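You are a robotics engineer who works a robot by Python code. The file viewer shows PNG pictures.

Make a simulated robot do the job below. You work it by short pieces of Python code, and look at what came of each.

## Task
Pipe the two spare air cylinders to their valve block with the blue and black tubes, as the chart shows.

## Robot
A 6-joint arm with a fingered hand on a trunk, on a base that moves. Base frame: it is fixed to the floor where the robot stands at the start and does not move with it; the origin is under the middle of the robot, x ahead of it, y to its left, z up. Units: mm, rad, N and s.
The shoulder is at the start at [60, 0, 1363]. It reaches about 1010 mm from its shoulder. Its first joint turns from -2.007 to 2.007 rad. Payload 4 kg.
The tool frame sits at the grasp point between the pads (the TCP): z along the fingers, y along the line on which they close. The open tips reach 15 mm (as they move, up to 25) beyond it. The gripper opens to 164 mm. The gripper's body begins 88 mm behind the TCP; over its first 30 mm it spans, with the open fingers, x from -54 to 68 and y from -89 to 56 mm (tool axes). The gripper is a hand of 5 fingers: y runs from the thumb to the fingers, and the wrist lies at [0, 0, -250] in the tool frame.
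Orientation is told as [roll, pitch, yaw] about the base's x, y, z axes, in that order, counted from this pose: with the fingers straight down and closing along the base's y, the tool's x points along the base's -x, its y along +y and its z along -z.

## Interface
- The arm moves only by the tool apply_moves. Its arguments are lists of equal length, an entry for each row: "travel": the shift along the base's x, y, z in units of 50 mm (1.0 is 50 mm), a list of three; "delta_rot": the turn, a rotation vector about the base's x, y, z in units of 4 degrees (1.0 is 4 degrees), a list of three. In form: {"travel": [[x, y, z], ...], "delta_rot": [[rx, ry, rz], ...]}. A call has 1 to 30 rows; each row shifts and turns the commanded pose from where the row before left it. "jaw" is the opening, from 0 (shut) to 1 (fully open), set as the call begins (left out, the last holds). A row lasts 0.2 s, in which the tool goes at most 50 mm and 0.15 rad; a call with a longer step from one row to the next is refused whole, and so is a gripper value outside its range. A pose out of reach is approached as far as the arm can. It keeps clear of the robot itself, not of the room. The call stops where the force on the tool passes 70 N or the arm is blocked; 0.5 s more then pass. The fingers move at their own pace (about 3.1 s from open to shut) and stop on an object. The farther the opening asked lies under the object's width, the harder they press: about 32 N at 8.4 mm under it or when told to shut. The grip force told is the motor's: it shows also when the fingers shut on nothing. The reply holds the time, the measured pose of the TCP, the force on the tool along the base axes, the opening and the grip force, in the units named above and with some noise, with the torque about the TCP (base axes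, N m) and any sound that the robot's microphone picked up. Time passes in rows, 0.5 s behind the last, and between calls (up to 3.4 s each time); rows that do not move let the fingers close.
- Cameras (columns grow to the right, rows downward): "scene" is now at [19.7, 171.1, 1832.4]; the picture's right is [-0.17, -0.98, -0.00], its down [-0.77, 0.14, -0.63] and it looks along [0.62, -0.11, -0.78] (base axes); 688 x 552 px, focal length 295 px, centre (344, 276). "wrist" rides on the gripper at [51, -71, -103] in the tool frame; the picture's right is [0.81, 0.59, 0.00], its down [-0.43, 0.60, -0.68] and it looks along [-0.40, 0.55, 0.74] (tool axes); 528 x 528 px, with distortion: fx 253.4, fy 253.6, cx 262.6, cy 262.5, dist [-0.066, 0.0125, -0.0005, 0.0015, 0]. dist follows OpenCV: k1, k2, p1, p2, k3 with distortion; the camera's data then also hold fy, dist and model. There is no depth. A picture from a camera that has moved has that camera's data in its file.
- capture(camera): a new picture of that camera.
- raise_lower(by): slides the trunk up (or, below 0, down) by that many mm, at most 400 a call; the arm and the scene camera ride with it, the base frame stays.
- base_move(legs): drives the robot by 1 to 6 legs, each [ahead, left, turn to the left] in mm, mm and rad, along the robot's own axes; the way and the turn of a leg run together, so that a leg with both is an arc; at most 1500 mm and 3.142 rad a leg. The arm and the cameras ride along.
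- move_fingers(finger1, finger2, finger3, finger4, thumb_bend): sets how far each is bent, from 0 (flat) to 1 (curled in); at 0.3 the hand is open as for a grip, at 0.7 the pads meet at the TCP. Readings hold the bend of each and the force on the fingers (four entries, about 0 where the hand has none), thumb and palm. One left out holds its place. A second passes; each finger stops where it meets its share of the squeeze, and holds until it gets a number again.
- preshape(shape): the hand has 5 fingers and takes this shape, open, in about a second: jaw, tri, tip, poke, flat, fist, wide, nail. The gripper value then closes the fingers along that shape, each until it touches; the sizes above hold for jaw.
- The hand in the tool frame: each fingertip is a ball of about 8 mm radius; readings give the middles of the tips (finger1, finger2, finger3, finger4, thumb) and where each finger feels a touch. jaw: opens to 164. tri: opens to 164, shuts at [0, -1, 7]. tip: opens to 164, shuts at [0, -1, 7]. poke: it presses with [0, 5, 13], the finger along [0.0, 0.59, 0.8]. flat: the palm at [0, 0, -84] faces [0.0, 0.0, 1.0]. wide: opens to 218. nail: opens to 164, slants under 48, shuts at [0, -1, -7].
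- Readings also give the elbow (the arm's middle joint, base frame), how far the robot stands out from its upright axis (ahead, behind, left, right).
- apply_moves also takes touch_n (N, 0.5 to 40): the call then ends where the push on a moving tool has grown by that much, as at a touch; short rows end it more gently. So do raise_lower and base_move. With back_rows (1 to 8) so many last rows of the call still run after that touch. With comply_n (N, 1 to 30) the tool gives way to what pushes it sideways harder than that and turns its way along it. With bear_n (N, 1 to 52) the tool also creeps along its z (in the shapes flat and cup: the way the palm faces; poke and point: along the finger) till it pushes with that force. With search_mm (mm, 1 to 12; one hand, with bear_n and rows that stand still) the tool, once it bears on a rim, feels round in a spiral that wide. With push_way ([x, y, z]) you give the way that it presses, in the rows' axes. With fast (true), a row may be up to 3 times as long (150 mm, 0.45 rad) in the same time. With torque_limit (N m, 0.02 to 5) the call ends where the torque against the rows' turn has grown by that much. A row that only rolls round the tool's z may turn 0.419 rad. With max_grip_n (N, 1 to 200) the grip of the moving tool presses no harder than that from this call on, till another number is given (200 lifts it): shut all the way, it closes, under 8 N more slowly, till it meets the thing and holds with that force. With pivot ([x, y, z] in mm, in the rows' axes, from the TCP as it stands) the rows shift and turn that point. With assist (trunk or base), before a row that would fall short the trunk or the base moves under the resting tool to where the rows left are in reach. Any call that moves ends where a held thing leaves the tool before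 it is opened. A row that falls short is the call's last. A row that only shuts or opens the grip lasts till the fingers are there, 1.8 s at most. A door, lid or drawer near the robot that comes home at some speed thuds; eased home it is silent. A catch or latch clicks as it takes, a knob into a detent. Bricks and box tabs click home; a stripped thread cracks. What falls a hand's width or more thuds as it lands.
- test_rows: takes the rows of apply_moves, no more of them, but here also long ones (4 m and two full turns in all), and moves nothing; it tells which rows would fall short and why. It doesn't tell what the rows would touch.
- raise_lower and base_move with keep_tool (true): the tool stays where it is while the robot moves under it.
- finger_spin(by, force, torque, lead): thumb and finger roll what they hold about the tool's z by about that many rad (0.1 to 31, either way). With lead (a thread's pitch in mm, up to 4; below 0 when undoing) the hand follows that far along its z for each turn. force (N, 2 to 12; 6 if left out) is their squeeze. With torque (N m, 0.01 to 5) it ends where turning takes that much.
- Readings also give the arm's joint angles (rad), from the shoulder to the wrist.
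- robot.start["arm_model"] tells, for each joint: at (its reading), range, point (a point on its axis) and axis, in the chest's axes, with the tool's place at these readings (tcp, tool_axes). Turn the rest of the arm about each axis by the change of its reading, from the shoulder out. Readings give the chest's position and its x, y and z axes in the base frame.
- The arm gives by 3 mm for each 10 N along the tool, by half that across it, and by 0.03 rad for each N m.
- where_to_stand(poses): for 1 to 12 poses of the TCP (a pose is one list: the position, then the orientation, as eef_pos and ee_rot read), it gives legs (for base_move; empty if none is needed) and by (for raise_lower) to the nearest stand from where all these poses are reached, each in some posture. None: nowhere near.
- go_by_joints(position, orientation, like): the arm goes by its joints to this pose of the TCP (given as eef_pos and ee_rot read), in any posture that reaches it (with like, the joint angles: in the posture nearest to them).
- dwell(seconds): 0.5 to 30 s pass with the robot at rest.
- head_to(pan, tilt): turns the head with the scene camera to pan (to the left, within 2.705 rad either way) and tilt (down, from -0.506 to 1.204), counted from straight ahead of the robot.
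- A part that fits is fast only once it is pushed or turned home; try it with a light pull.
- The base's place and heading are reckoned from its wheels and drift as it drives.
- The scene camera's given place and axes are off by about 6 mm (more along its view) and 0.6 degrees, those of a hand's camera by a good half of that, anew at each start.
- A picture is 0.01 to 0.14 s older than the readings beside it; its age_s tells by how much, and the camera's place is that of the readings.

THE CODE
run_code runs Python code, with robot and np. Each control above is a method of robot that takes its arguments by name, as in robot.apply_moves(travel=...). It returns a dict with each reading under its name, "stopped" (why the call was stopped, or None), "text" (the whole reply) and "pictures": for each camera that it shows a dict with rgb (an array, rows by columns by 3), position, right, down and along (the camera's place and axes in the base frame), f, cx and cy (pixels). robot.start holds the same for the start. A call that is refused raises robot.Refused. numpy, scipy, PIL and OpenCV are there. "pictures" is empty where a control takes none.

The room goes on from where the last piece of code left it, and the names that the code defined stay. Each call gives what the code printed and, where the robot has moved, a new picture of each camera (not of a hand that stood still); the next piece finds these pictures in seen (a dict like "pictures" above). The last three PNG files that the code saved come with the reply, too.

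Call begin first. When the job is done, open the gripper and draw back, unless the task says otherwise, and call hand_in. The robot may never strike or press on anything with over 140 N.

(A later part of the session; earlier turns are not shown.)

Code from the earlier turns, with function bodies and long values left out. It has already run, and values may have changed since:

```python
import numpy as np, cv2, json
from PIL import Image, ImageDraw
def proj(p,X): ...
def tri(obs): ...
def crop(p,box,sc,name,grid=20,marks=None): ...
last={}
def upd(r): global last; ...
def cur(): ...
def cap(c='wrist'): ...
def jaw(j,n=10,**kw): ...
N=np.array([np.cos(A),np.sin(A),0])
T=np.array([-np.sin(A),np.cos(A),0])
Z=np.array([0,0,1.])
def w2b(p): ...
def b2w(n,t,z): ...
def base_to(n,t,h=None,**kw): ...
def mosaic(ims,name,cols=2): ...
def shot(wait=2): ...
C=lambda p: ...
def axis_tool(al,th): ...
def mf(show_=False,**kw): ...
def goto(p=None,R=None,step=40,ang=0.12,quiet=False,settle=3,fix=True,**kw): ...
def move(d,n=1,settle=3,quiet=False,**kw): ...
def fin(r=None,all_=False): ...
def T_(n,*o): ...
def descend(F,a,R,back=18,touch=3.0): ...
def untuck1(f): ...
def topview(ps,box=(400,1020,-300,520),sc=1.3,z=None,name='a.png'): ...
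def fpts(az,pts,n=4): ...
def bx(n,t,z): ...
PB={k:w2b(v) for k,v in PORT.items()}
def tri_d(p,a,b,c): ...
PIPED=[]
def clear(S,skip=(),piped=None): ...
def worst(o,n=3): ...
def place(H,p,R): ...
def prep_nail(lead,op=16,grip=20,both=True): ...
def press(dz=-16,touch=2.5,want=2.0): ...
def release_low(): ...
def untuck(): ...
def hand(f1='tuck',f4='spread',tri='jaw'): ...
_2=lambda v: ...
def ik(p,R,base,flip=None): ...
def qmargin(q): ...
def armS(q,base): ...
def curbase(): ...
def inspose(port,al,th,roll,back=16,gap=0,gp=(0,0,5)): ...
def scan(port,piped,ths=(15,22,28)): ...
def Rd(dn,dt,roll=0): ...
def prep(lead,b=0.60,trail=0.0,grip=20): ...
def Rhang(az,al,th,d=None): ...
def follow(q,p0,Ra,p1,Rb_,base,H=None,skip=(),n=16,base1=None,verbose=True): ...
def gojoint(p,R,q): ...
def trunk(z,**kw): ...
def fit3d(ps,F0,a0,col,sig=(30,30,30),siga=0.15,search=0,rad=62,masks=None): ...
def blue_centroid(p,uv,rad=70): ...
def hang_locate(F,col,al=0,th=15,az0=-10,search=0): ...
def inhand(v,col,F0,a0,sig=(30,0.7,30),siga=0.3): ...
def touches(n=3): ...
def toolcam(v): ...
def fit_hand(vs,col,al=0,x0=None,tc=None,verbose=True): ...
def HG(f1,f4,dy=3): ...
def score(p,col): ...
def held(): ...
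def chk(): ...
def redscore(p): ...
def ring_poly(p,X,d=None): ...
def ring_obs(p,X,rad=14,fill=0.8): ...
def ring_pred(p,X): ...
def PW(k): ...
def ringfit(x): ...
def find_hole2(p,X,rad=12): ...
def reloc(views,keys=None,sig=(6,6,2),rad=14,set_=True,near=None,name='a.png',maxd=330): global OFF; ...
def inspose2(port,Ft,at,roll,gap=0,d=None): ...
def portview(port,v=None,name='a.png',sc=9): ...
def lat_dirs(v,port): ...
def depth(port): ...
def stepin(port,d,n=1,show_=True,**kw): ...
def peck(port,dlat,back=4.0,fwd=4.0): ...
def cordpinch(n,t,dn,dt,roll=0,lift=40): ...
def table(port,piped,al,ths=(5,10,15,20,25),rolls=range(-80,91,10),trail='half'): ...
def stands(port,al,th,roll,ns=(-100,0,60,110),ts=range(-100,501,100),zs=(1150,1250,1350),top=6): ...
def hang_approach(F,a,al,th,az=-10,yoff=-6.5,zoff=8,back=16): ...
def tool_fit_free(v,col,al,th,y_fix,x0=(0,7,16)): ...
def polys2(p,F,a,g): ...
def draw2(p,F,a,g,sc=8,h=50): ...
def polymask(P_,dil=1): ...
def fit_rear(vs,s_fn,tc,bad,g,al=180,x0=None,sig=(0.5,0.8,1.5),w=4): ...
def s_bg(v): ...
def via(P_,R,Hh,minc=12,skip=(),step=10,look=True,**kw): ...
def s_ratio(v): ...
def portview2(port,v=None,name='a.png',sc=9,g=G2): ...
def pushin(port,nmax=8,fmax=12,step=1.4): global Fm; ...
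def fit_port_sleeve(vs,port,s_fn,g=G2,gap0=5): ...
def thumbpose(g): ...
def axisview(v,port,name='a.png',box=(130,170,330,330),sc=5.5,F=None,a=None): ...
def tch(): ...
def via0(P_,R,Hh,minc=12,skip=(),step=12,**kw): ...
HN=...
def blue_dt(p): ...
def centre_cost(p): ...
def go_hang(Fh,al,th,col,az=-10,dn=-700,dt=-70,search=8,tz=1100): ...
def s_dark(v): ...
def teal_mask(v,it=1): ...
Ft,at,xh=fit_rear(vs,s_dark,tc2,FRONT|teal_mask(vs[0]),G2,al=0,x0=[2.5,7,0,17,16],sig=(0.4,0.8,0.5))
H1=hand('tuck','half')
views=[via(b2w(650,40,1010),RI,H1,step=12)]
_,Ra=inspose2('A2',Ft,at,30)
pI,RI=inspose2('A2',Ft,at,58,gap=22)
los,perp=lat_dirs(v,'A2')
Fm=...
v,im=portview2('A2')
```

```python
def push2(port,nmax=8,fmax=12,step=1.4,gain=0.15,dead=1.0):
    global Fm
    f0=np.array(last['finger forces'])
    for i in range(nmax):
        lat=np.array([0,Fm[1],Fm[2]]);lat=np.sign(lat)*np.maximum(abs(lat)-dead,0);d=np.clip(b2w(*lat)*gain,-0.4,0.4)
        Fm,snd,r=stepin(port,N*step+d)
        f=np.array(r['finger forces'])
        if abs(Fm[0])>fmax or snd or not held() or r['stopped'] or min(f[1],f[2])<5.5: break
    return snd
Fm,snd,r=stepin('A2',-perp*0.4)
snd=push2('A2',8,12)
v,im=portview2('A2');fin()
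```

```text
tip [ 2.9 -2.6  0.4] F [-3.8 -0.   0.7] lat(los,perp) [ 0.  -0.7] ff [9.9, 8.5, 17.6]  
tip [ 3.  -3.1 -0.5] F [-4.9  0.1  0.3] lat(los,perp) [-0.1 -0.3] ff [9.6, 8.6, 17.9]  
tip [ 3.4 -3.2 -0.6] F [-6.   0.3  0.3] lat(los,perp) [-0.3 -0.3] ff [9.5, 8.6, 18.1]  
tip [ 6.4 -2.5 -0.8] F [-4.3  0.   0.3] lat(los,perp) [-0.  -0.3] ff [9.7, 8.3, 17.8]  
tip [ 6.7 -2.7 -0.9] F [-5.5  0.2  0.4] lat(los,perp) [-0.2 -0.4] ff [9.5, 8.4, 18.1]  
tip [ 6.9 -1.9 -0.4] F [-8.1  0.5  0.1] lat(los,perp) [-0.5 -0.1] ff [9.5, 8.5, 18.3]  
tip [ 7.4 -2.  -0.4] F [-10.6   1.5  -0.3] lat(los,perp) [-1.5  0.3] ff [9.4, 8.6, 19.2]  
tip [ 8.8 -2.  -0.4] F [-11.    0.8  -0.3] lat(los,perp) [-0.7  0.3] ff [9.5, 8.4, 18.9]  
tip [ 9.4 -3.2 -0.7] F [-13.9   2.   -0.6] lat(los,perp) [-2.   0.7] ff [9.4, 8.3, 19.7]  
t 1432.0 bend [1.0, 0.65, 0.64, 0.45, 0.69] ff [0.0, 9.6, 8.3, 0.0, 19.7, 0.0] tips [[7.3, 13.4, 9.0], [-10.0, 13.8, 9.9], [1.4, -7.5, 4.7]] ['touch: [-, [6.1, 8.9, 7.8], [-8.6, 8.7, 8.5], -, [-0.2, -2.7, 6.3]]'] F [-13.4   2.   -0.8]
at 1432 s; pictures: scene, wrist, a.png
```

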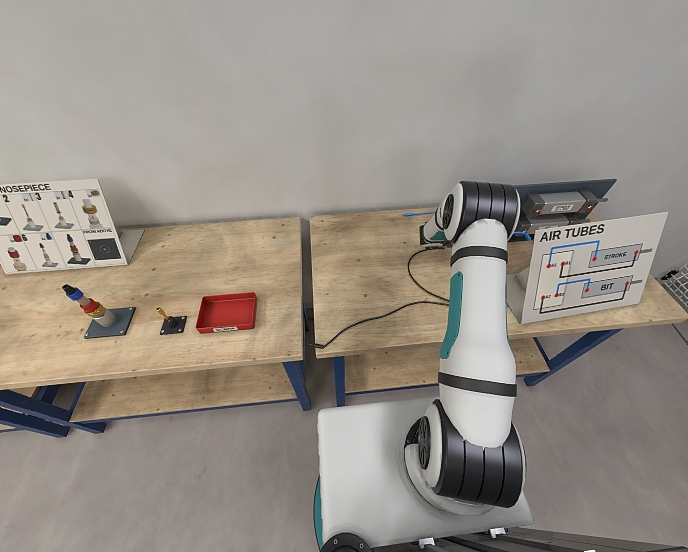

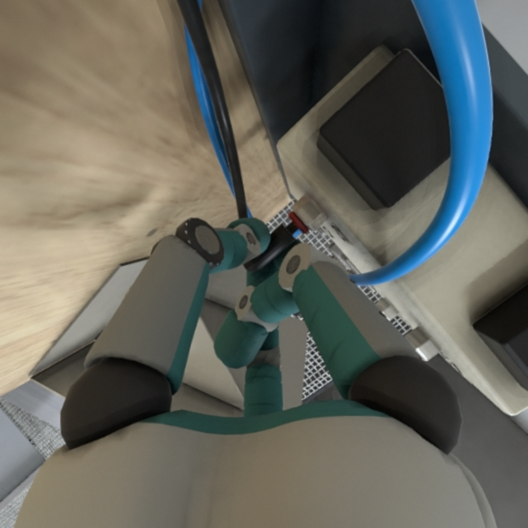

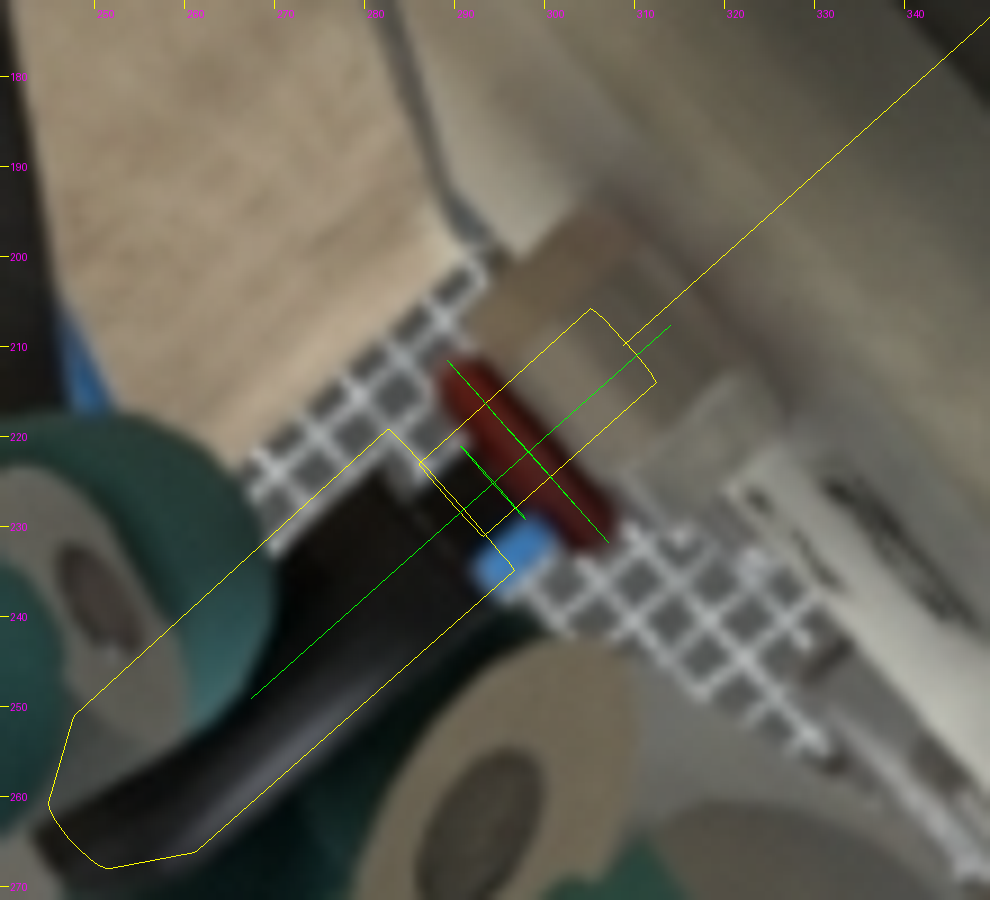

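```python
Fm,snd,r=stepin('A2',T*0.8)
if not snd: snd=push2('A2',6,18.5,step=1.2,gain=0.3,dead=0.5)
v,im=portview2('A2');fin()
```

```text
tip [ 9.8 -2.9 -0.3] F [-13.    1.1  -0.8] lat(los,perp) [-1.1  0.8] ff [9.6, 8.3, 19.3]  
tip [10.9 -2.1 -2.9] F [-14.2   0.6  -0.7] lat(los,perp) [-0.6  0.7] ff [9.7, 8.3, 18.8]  
tip [11.1 -2.3 -2.8] F [-15.4   1.8  -1.4] lat(los,perp) [-1.8  1.5] ff [9.7, 8.3, 19.8]  
tip [12.5 -0.9 -3.4] F [-15.9   0.6  -0.1] lat(los,perp) [-0.6  0.1] ff [10.1, 8.2, 18.5]  
tip [14.  -1.3 -2.2] F [-12.3   1.   -0.3] lat(los,perp) [-1.   0.3] ff [10.2, 8.0, 19.0] ['heard: snap'] 
t 1438.0 bend [1.0, 0.65, 0.64, 0.45, 0.69] ff [0.0, 10.1, 8.0, 0.0, 19.0, 0.1] tips [[6.3, 15.8, 8.8], [-10.2, 13.8, 9.6], [1.4, -7.5, 4.7]] ['touch: [-, [5.3, 10.7, 8.8], [-10.0, 10.1, 6.9], -, [0.0, -1.8, 5.3]]'] F [-11.9   1.   -0.3]
at 1438 s; pictures: scene, wrist, a.png
```

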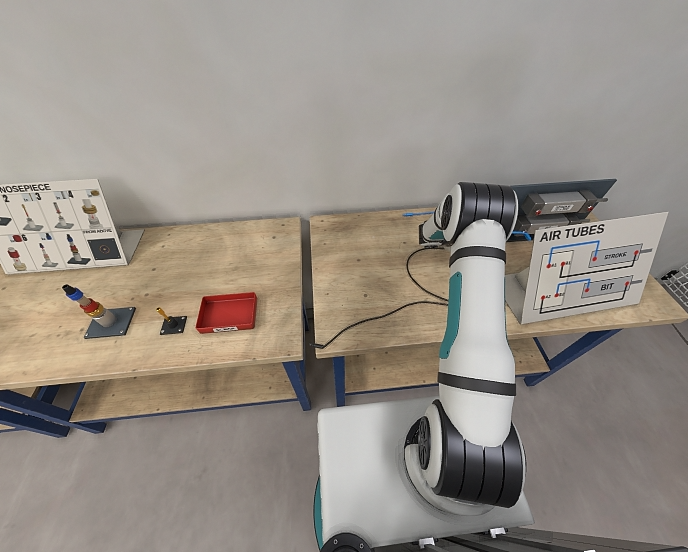

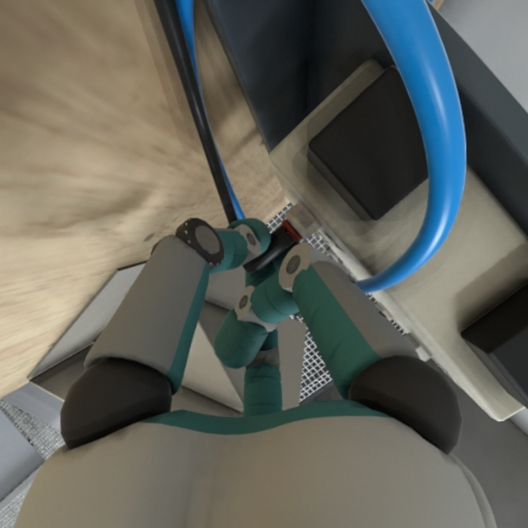

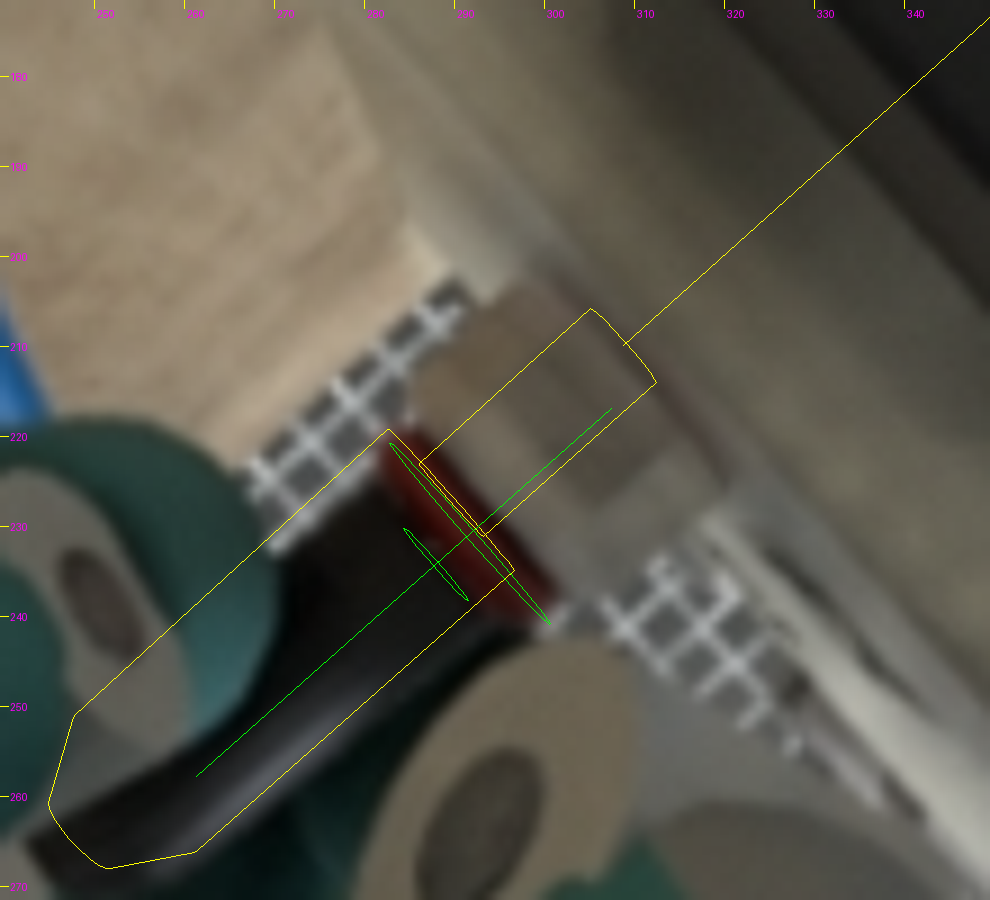

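```python
def pulltest(port):
    global Fm
    for i in range(9):
        Fm,snd,r=stepin(port,-N*(2.2 if Fm[0]<-6 else 1.3))
        if Fm[0]>3.5 or snd: break
    v,im=portview2(port,name='a.png')
    Fm,snd,r=stepin(port,N*1.5)
def release(port):
    mf(finger2=0.59,finger3=0.59,thumb_bend=0.59);mf(finger2=0.59,finger3=0.59,thumb_bend=0.59);fin()
    if port not in PIPED: PIPED.append(port)
pulltest('A2');release('A2')
H1o=hand('tuck','half','jawo')
p,R=cur()
via0(p-R[:,2]*22-N*12,R,H1o,minc=5,skip=('A2',),step=6,touch_n=4)
va=C(shot(1))
via0(b2w(650,-90,960),R,H1o,minc=0,step=10);vb=C(shot(1))
mosaic([Image.fromarray(x['rgb']) for x in (va,vb)],'b.png',2)
```

```text
tip [15.4 -1.2 -1.4] F [-7.4  0.1 -0.6] lat(los,perp) [-0.   0.6] ff [9.4, 7.8, 18.1]  
tip [14.9 -1.1 -1.2] F [-3.9  0.3 -1.3] lat(los,perp) [-0.2  1.3] ff [9.6, 7.5, 17.9]  
tip [13.6 -0.9 -0.7] F [-1.4  1.  -2. ] lat(los,perp) [-0.9  2. ] ff [9.3, 7.6, 19.1]  
tip [13.2 -0.9 -0.7] F [ 1.6  0.1 -0.6] lat(los,perp) [-0.   0.7] ff [9.5, 7.5, 17.5]  
tip [12.5 -0.6 -0.3] F [ 5.4 -0.7 -0.9] lat(los,perp) [0.8 0.9] ff [9.3, 7.4, 16.8]  
tip [12.6 -0.7 -0.4] F [ 4.2 -0.2 -1. ] lat(los,perp) [0.2 1. ] ff [9.3, 7.6, 17.0]  
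t 1447.4 bend [1.0, 0.59, 0.59, 0.45, 0.59] ff [0.1, 0.0, 0.0, 0.0, 0.0, 0.0] tips [[16.7, 25.2, 7.4], [-16.7, 24.8, 6.2], [-0.8, -28.6, 5.8]] [] F [ 0.  -0.4  0.8] 
  q [ 0.23  0.94  0.    1.61  1.41 -0.82 -0.45] margin 0.6 jump 0.01 [('block', 15.5), ('sol2', 22.4), ('B2', 24.7)]
  q [ 0.22  0.79  0.    1.84  1.36 -0.84 -0.35] margin 0.57 jump 0.02 [('A2', 10.6), ('block', 33.4), ('A1', 39.9)]
at 1453 s; pictures: scene, wrist, a.png, b.png
```

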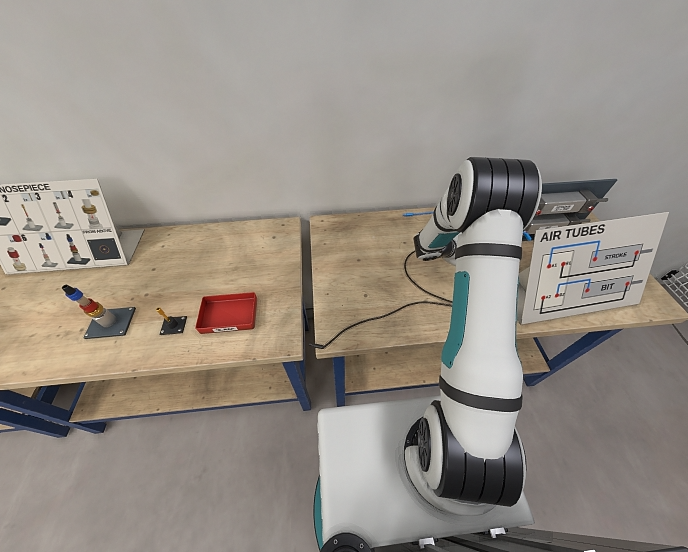

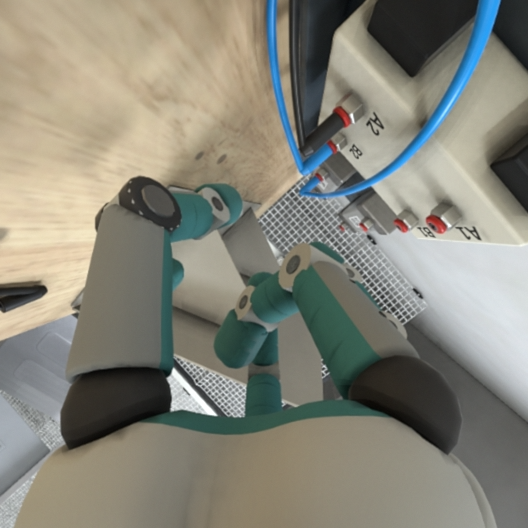

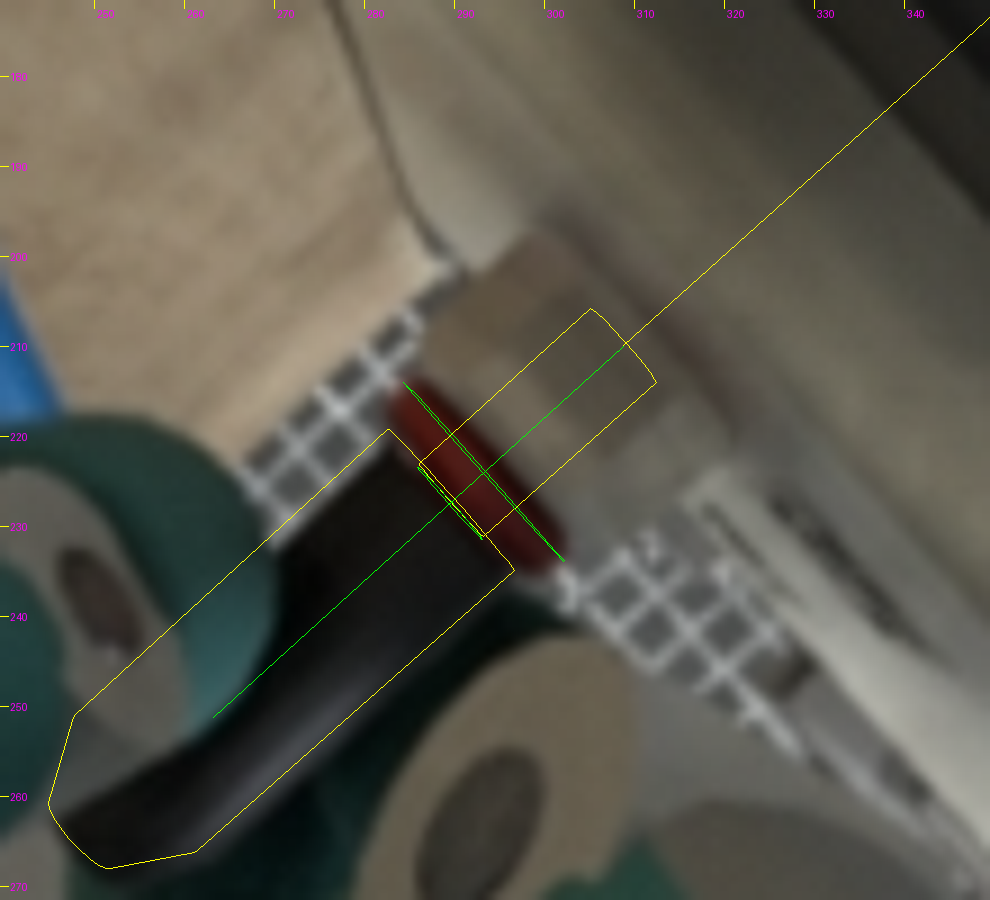

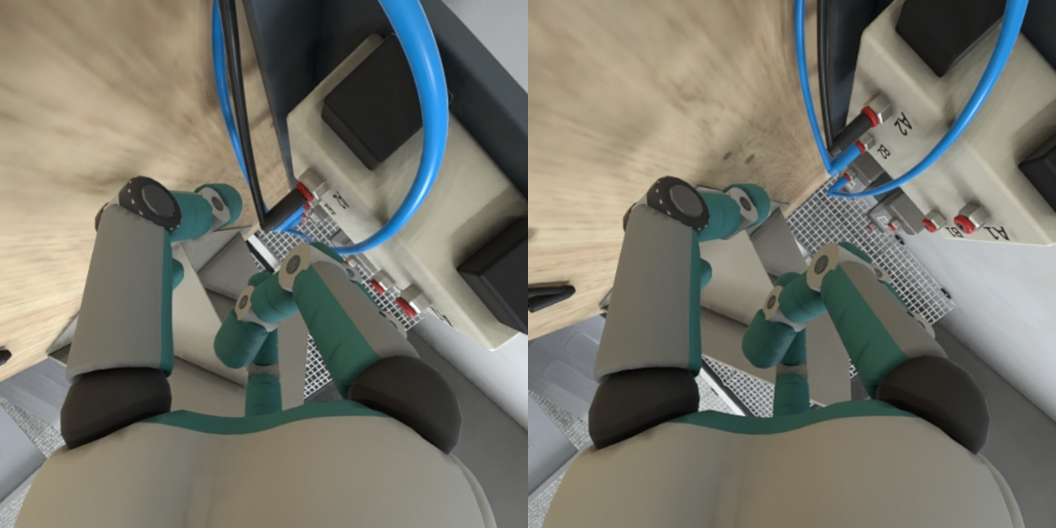

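```python
via0(b2w(600,60,1050),R,H1o,step=15)
R2=Rd(0.3,1,0);p2=b2w(560,60,1040)
gojoint(p2,R2,ik(p2,R2,curbase())[0])
untuck();upd(robot.preshape(shape='nail'));jaw(16/164,14,max_grip_n=5);fin(all_=True)
via0(b2w(580,-10,990),R2,HN);v1=C(shot(1))
via0(b2w(590,60,950),R2,HN);v2=C(shot(1))
mosaic(topview([v1,v2],box=(400,800,-180,220),sc=1.9,name=None),'a.png',2)
```

```text
q [-0.09  0.48  0.    2.09  1.67 -0.99 -0.43] margin 0.42 jump 0.02 [('A2', 55.8), ('table', 72.9), ('A1', 80.2)]
pos(b) [ 560.1   60.  1039.8] F(b) [0.3 0.1 0.1] T [ 0.01 -0.01 -0.03] stop None q [ 0.33  0.38  0.    1.87  0.    0.9  -0.05]
t 1471.8 bend [0.0, 0.72, 0.72, 0.0, 0.6] ff [0.0, 0.1, 0.0, 0.0, 0.0, 0.0] tips [[111.8, -36.2, -9.3], [9.0, 13.0, -7.1], [-9.4, 13.4, -7.5], [-112.2, -37.0, -9.9], [-0.7, -16.5, -6.5]] [] F [ 0. -0. -0.] 
  q [ 0.43  0.56  0.    1.72 -0.    0.86 -0.15] margin 0.51 jump 0.01 [('chart2', 59.2), ('table', 139.5), ('gusL', 144.5)]
  q [ 0.31  0.6   0.    1.79  0.    0.75 -0.03] margin 0.56 jump 0.01 [('chart2', 59.6), ('table', 99.5), ('gusL', 145.1)]
at 1479 s; pictures: scene, wrist, a.png
```

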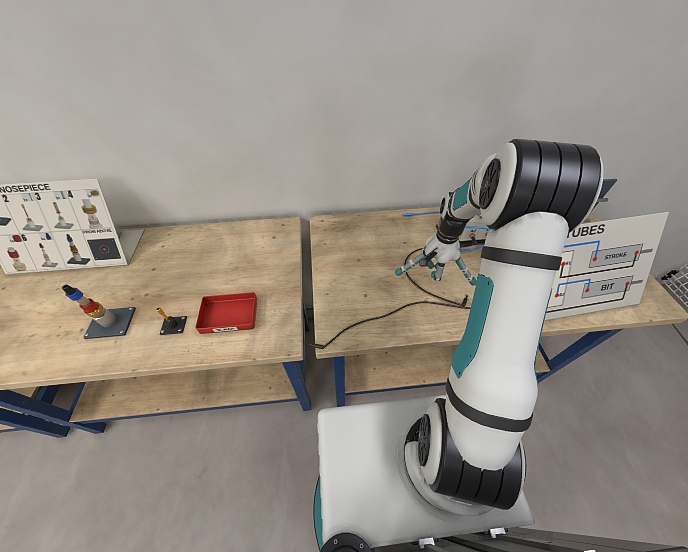

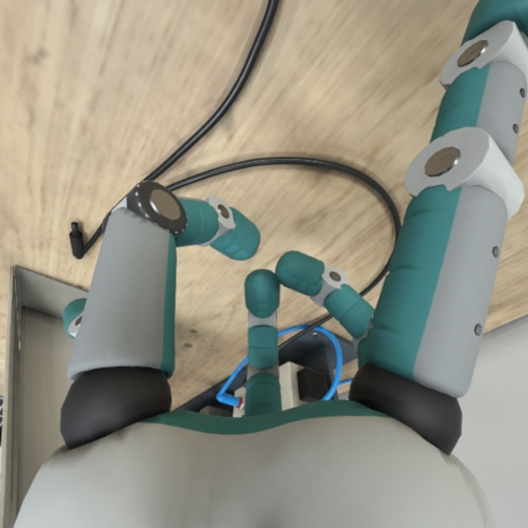

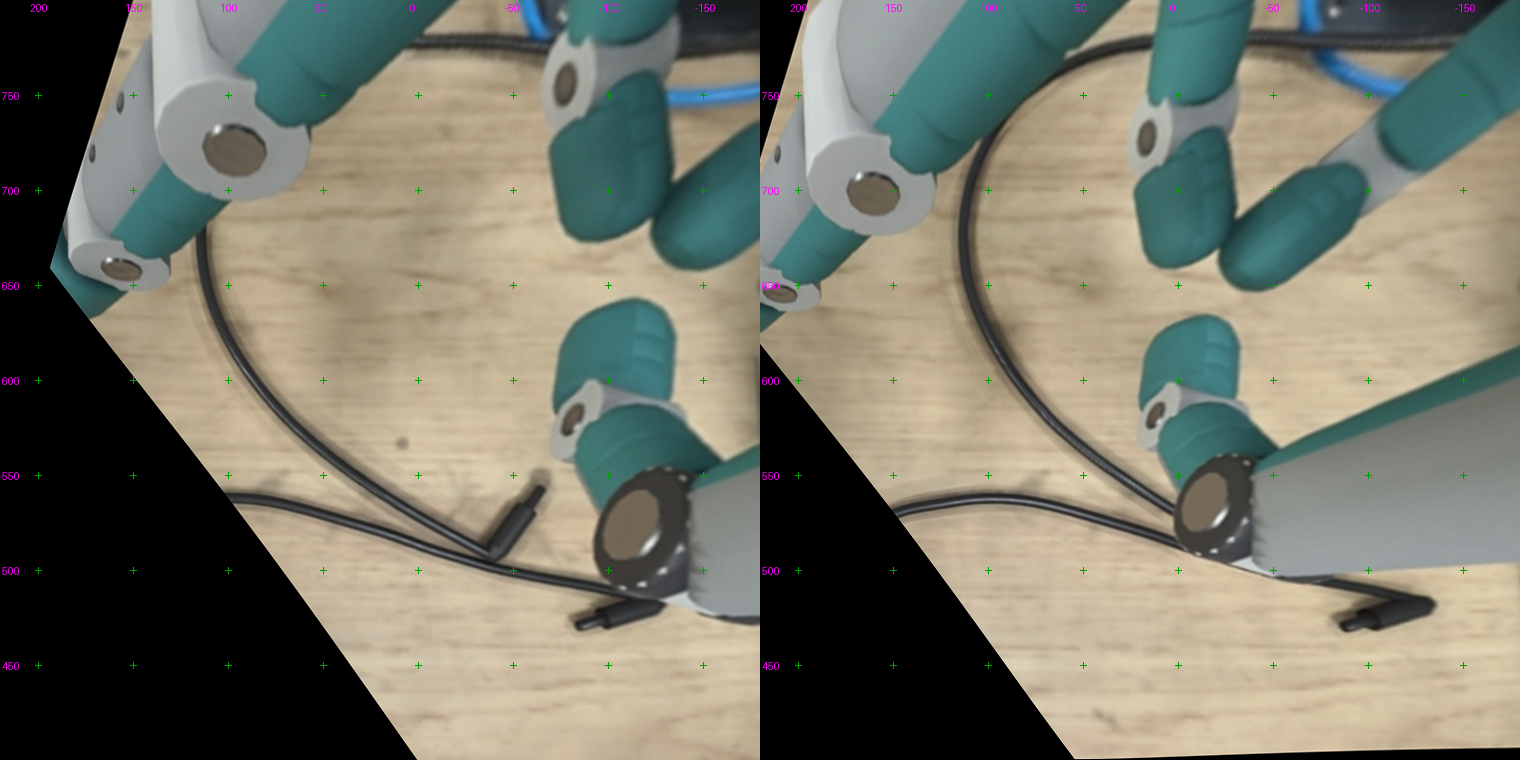

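```python
va,vb=cordpinch(561,53,0.57,0.82,lift=64)
mosaic([crop(va,(60,100,400,400),2.3,None),crop(vb,(60,100,400,400),2.3,None)],'a.png',2)
```

```text
touch at [561.56  53.02 851.7 ] stopped in row 7: the force on the tool changed by as much as was asked; the commanded pose now lies on the row's line, as far along as the tool got
t 1486.7 bend [0.13, 0.74, 0.74, 0.15, 0.64] ff [3.0, 0.0, 0.0, 3.0, 0.1, 0.0] tips [[5.4, 6.5, -5.7], [-4.6, 5.7, -5.1], [-0.2, -9.9, -5.0]] ['touch: [[104.0, -33.6, 2.5], -, -, [-101.8, -33.7, 4.0], -]'] F [-0.5  0.2  4.6]
at 1490 s; pictures: scene, wrist, a.png
```

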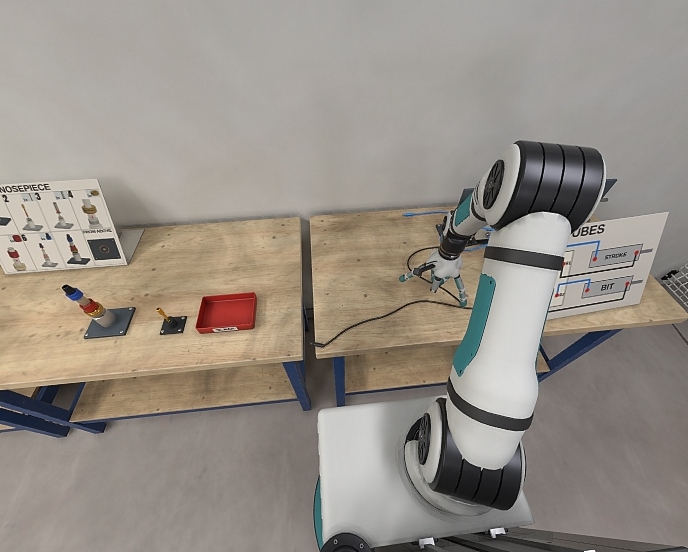

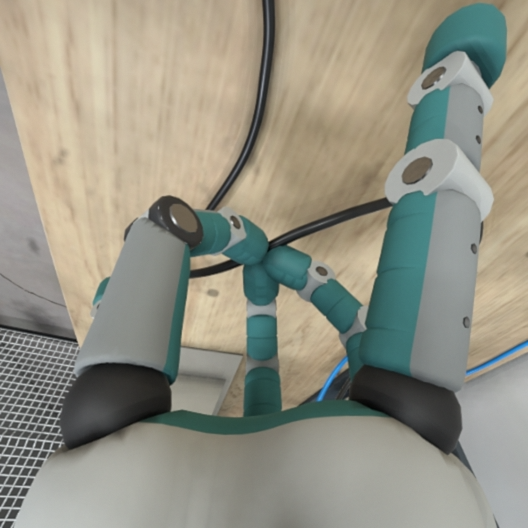

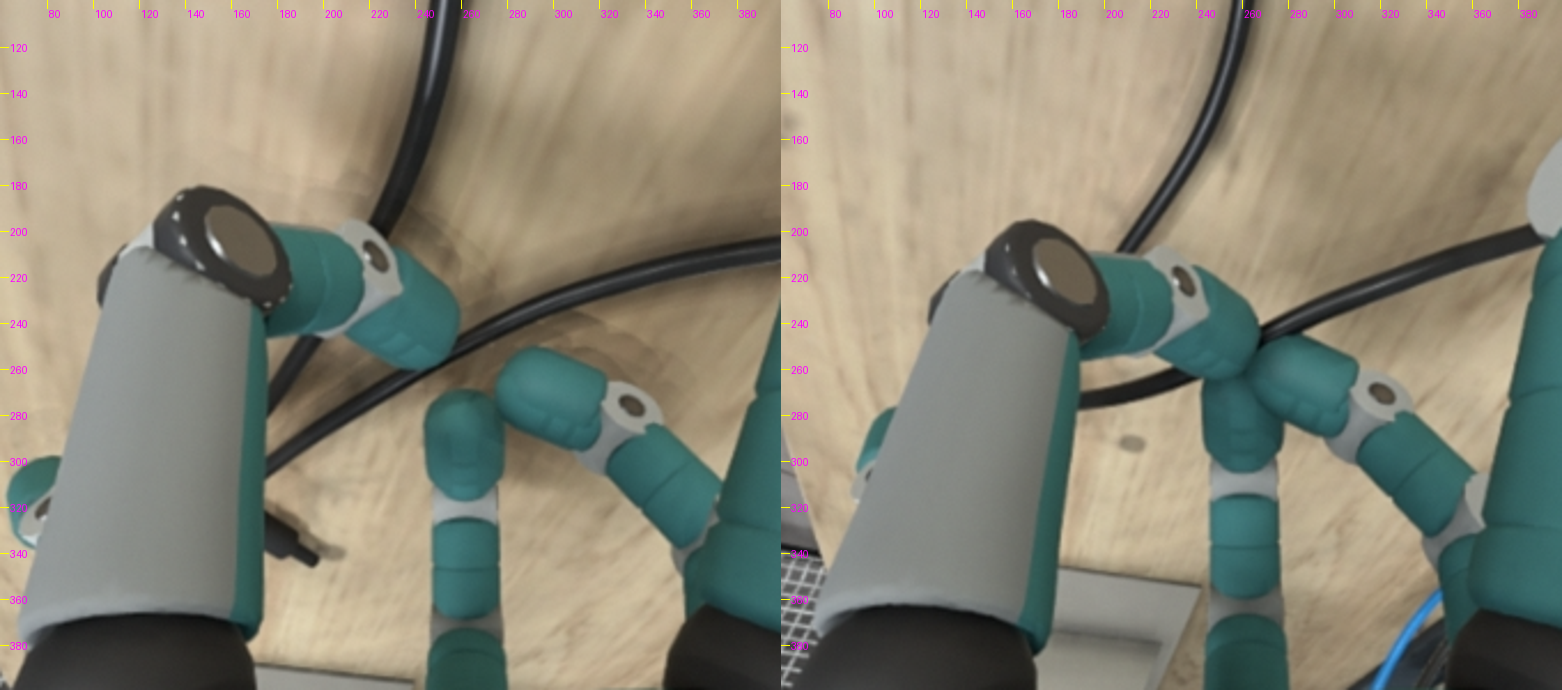

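```python
R=Rd(1,0.05,0)
goto(b2w(550,70,960),Rd(0.8,0.6,0),quiet=True,step=12,ang=0.06)
base_to(-60,150,keep_tool=True)
goto(b2w(462,70,950),R,quiet=True,step=12,ang=0.06)
goto(b2w(462,70,895),R,quiet=True,step=10);va=cap('scene');vb=C(shot(1))
crop(va,(330,240,530,400),5,'a.png',0,proj(va,[b2w(408,70,850),b2w(370,70,850)]))
```

```text
base (array([-57.55, 151.76]), 0.104) None tcp [550.77  70.55 961.  ]
at 1500 s; pictures: scene, wrist, a.png
```

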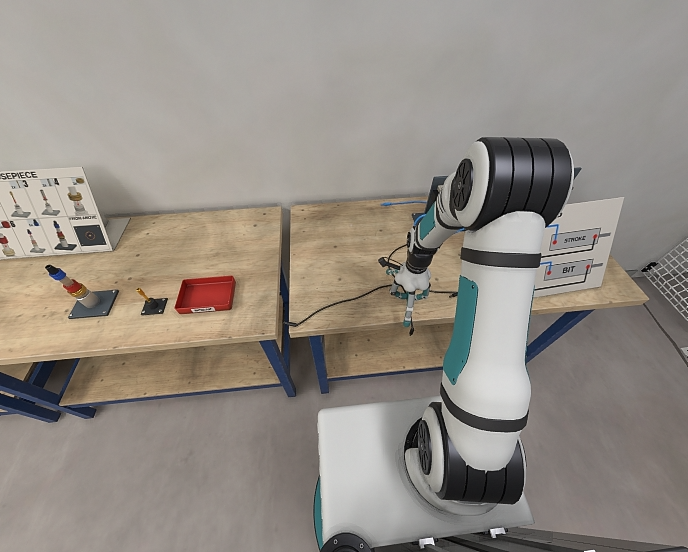

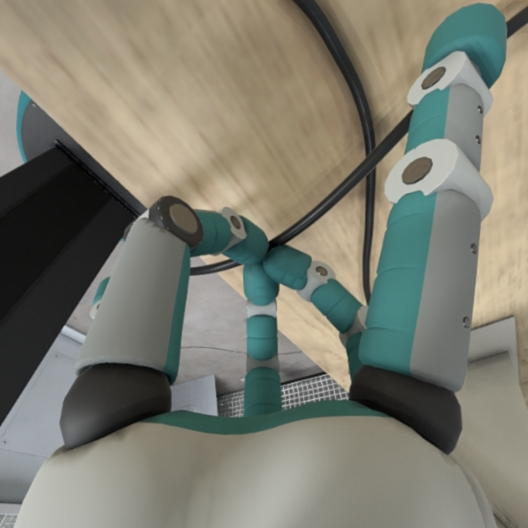

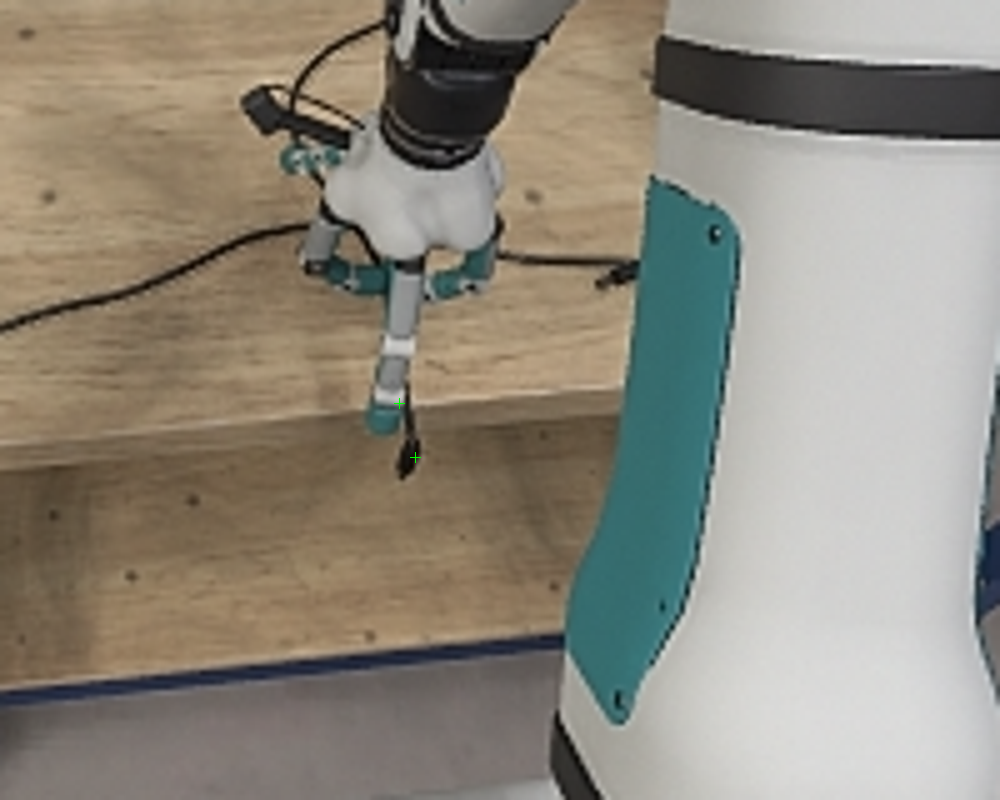

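```python
goto(b2w(458,70,866),R,step=8,touch_n=3)
jaw(40/164,8)
move(Z*60,4,quiet=True)
goto(b2w(400,20,920),R,quiet=True);va=C(shot(2))
goto(b2w(340,40,920),R,quiet=True);vb=C(shot(2))
mosaic([crop(x,(100,60,430,390),2.3,None) for x in (va,vb)],'a.png',2)
stands('Br',0,17,-58,ns=(-100,0,60,100),ts=range(-1200,-599,100),zs=(1150,1250,1350),top=10)
```

```text
pos(b) [458.1  71.5 866.6] F(b) [-0.5  0.2 -0.3] T [0.01 0.02 0.01] stop None q [0.16 0.64 0.   2.03 0.   0.48 1.34]
(96.5, -100, -1000, 1150, 0.44, [-0.38, 1.45, 0.0, 0.47, 1.16, 0.78, 1.43])
(96.5, -100, -1000, 1150, 0.44, [-0.38, 1.45, 0.0, 0.47, -1.98, -0.78, -1.72])
(91.2, -100, -900, 1150, 0.58, [-0.25, 1.26, 0.0, 0.84, 1.3, 0.83, 1.14])
(91.2, -100, -900, 1150, 0.58, [-0.25, 1.26, 0.0, 0.84, -1.84, -0.83, -2.0])
(91.0, -100, -900, 1250, 0.59, [-0.25, 1.5, 0.0, 0.64, 1.34, 0.82, 1.09])
(91.1, -100, -900, 1250, 0.59, [-0.25, 1.5, 0.0, 0.64, -1.8, -0.82, -2.06])
(85.4, -100, -800, 1150, 0.48, [-0.11, 1.18, 0.0, 0.98, 1.31, 0.93, 1.02])
(85.4, -100, -800, 1150, 0.48, [-0.11, 1.18, 0.0, 0.98, -1.84, -0.93, -2.13])
(85.3, -100, -800, 1250, 0.5, [-0.11, 1.41, 0.0, 0.82, 1.35, 0.91, 0.94])
(85.3, -100, -800, 1250, 0.5, [-0.11, 1.41, 0.0, 0.82, -1.79, -0.91, -2.2])
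at 1511 s; pictures: scene, wrist, a.png
```

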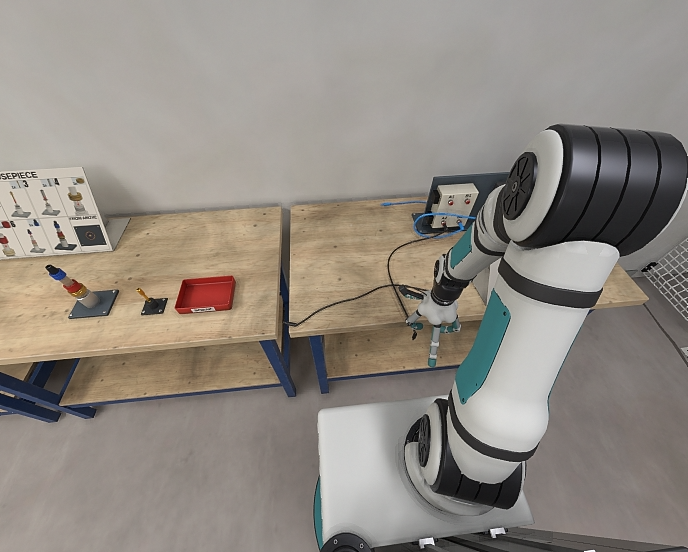

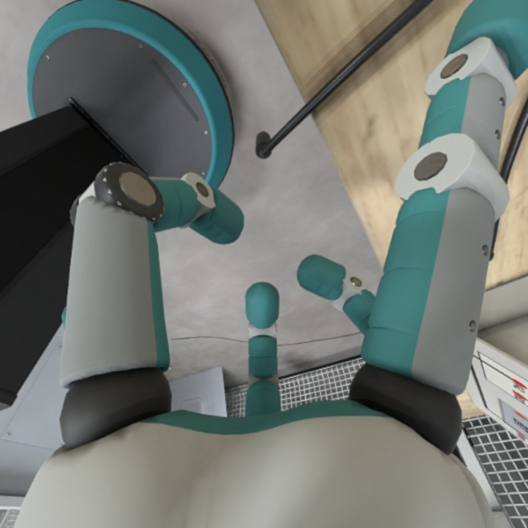

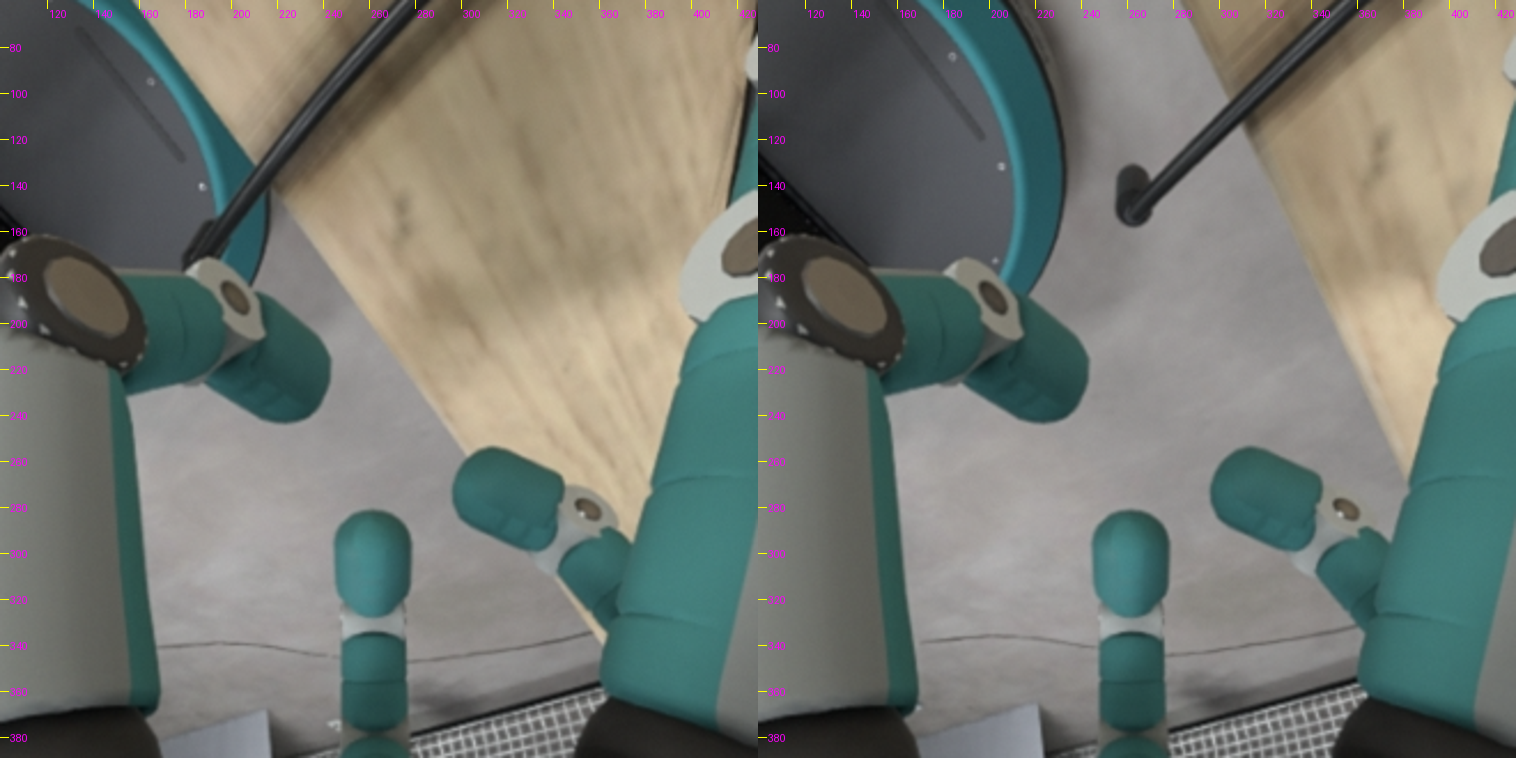

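```python
X,e=tri([(va,(184,175)),(vb,(262.5,153))]);print(w2b(X),e);Fh=X-Z*33
aT=axis_tool(-2,17);FT=np.array([0,3,6.5])+aT*17.5
pI,RI=inspose2('Br',FT,aT,-58,gap=22);print(w2b(pI),w2b(RI[:,2]))
BJ=PW('A2')-N*32
def plan(q,way,Hh,skip=()):
    for (p0,R0_,b0),(p1,R1_,b1) in zip(way[:-1],way[1:]):
        print(w2b(p1).round(),b1,'tether',round(np.linalg.norm(p1-BJ)),end='')
        q,m,c=follow(q,p0,R0_,p1,R1_,b0,Hh,base1=b1,skip=skip)
        if q is None: return
    return q
Rh=Rhang(-10,0,17);Rh0=Rhang(0,0,17)
way=[(b2w(370,60,1000),Rh,(-335,-10,0,1100)),(b2w(370,60,1100),Rh,(-335,-10,0,1200)),(b2w(520,0,1250),Rh,(-185,-70,0,1350)),(b2w(690,-130,1250),Rh,(-15,-200,0,1350)),
 (b2w(690,-480,1250),Rh,(-15,-550,0,1350)),(b2w(690,-480,1250),Rh,(-15,-850,0,1350)),(b2w(690,-520,1180),RI,(-15,-850,0,1350)),(b2w(690,-540,1100),RI,(-15,-850,0,1270)),(b2w(697,-540,960),RI,(-15,-850,0,1270)),(pI,RI,(-15,-850,0,1270))]
q0=[x for x in ik(way[0][0],Rh,way[0][2]) if x[5]<0][0]
plan(q0,way,H1)
```

```text
[356.58  62.31 843.24] [0.4, 0.5]
[ 699.32 -523.91  931.77] [ 0.29  0.81 -0.51]
[ 370.   60. 1100.] (-335, -10, 0, 1200) tether 428  q [-0.26  0.45  0.    2.17  0.6  -0.81 -1.87] margin 0.4 jump 0.0 [('table', 135.2), ('chart2', 241.2), ('chart1', 264.6)]
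[ 520.    0. 1250.] (-185, -70, 0, 1350) tether 399  q [-0.26  0.45  0.    2.17  0.6  -0.81 -1.87] margin 0.4 jump 0.0 [('chart2', 201.1), ('table', 233.7), ('gusL', 291.4)]
[ 690. -130. 1250.] (-15, -200, 0, 1350) tether 325  q [-0.26  0.45  0.    2.17  0.6  -0.81 -1.87] margin 0.4 jump 0.0 [('chart2', 94.1), ('gusL', 163.4), ('block', 189.8)]
[ 690. -480. 1250.] (-15, -550, 0, 1350) tether 473  q [-0.26  0.45  0.    2.17  0.6  -0.81 -1.87] margin 0.4 jump 0.0 [('chart2', 94.1), ('chart1', 114.5), ('gusL', 145.7)]
[ 690. -480. 1250.] (-15, -850, 0, 1350) tether 473  q [-0.79  0.75  0.    1.61  1.34 -0.94 -2.37] margin 0.4 jump 0.06 [('chart2', 100.6), ('chart1', 114.5), ('gusR', 147.0)]
[ 690. -520. 1180.] (-15, -850, 0, 1350) tether 461  q [-0.22  0.79  0.    1.58 -1.6  -0.82 -2.35] margin 0.39 jump 0.2 [('chart2', 46.9), ('chart1', 48.4), ('gusR', 108.9)]
[ 690. -540. 1100.] (-15, -850, 0, 1270) tether 440  q [-0.18  0.78  0.    1.6  -1.61 -0.84 -2.36] margin 0.57 jump 0.0 [('chart2', 10.7), ('chart1', 18.7), ('cylS', 63.8)]
[ 697. -540.  960.] (-15, -850, 0, 1270) tether 405  q [-0.18  1.09  0.    1.46 -1.47 -0.85 -2.58] margin 0.42 jump 0.02 [('chart2', 3.6), ('chart1', 3.9), ('gusR', 31.6)]
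[ 699. -524.  932.] (-15, -850, 0, 1270) tether 388  q [-0.21  1.16  0.    1.39 -1.44 -0.83 -2.6 ] margin 0.4 jump 0.01 [('gusR', 22.4), ('Br', 27.4), ('cylB', 41.4)]
at 1511 s; pictures: none, as the robot has not moved
```

```python
F,a,vs=go_hang(Fh,0,17,'K',search=8)
```

```text
base (array([-339.32,  -15.54]), 0.099) None tcp [  54.31 -123.61 1039.5 ]
t 1531.6 bend [1.0, 0.6, 0.6, 0.45, 0.6] ff [0.0, 0.1, 0.0, 0.1, 0.1, 0.1] tips [[-20.2, 6.9, -47.1], [16.9, 23.0, 7.2], [-17.3, 22.9, 6.6], [-56.1, -18.6, 7.0], [0.1, -29.3, 7.6]] [] F [-0.6 -0.3  0.2] 
t 1533.8 bend [1.0, 0.66, 0.66, 0.45, 0.6] ff [0.0, 0.0, 0.0, 0.1, 0.0, 0.0] tips [[-20.2, 6.9, -47.1], [7.9, 11.3, 8.0], [-8.1, 12.7, 7.9], [-56.1, -18.6, 7.0], [0.1, -29.3, 7.6]] [] F [-0.  -0.  -0.2] 
[-0.41  0.77  0.    2.3   0.58 -1.21 -1.61] 0.1998884492742503 from [  54.54 -122.43  941.6 ]
pos(b) [268.1  78.4 855.1] F(b) [-0.2  0.2 -0.1] T [-0.04 -0.01 -0.01] stop None q [-0.4   0.76  0.    2.31  0.58 -1.22 -1.61]
hang F [353.09  60.85 812.93] [ 0.  0. -1.]
at 1549 s; pictures: scene, wrist, a.png
```

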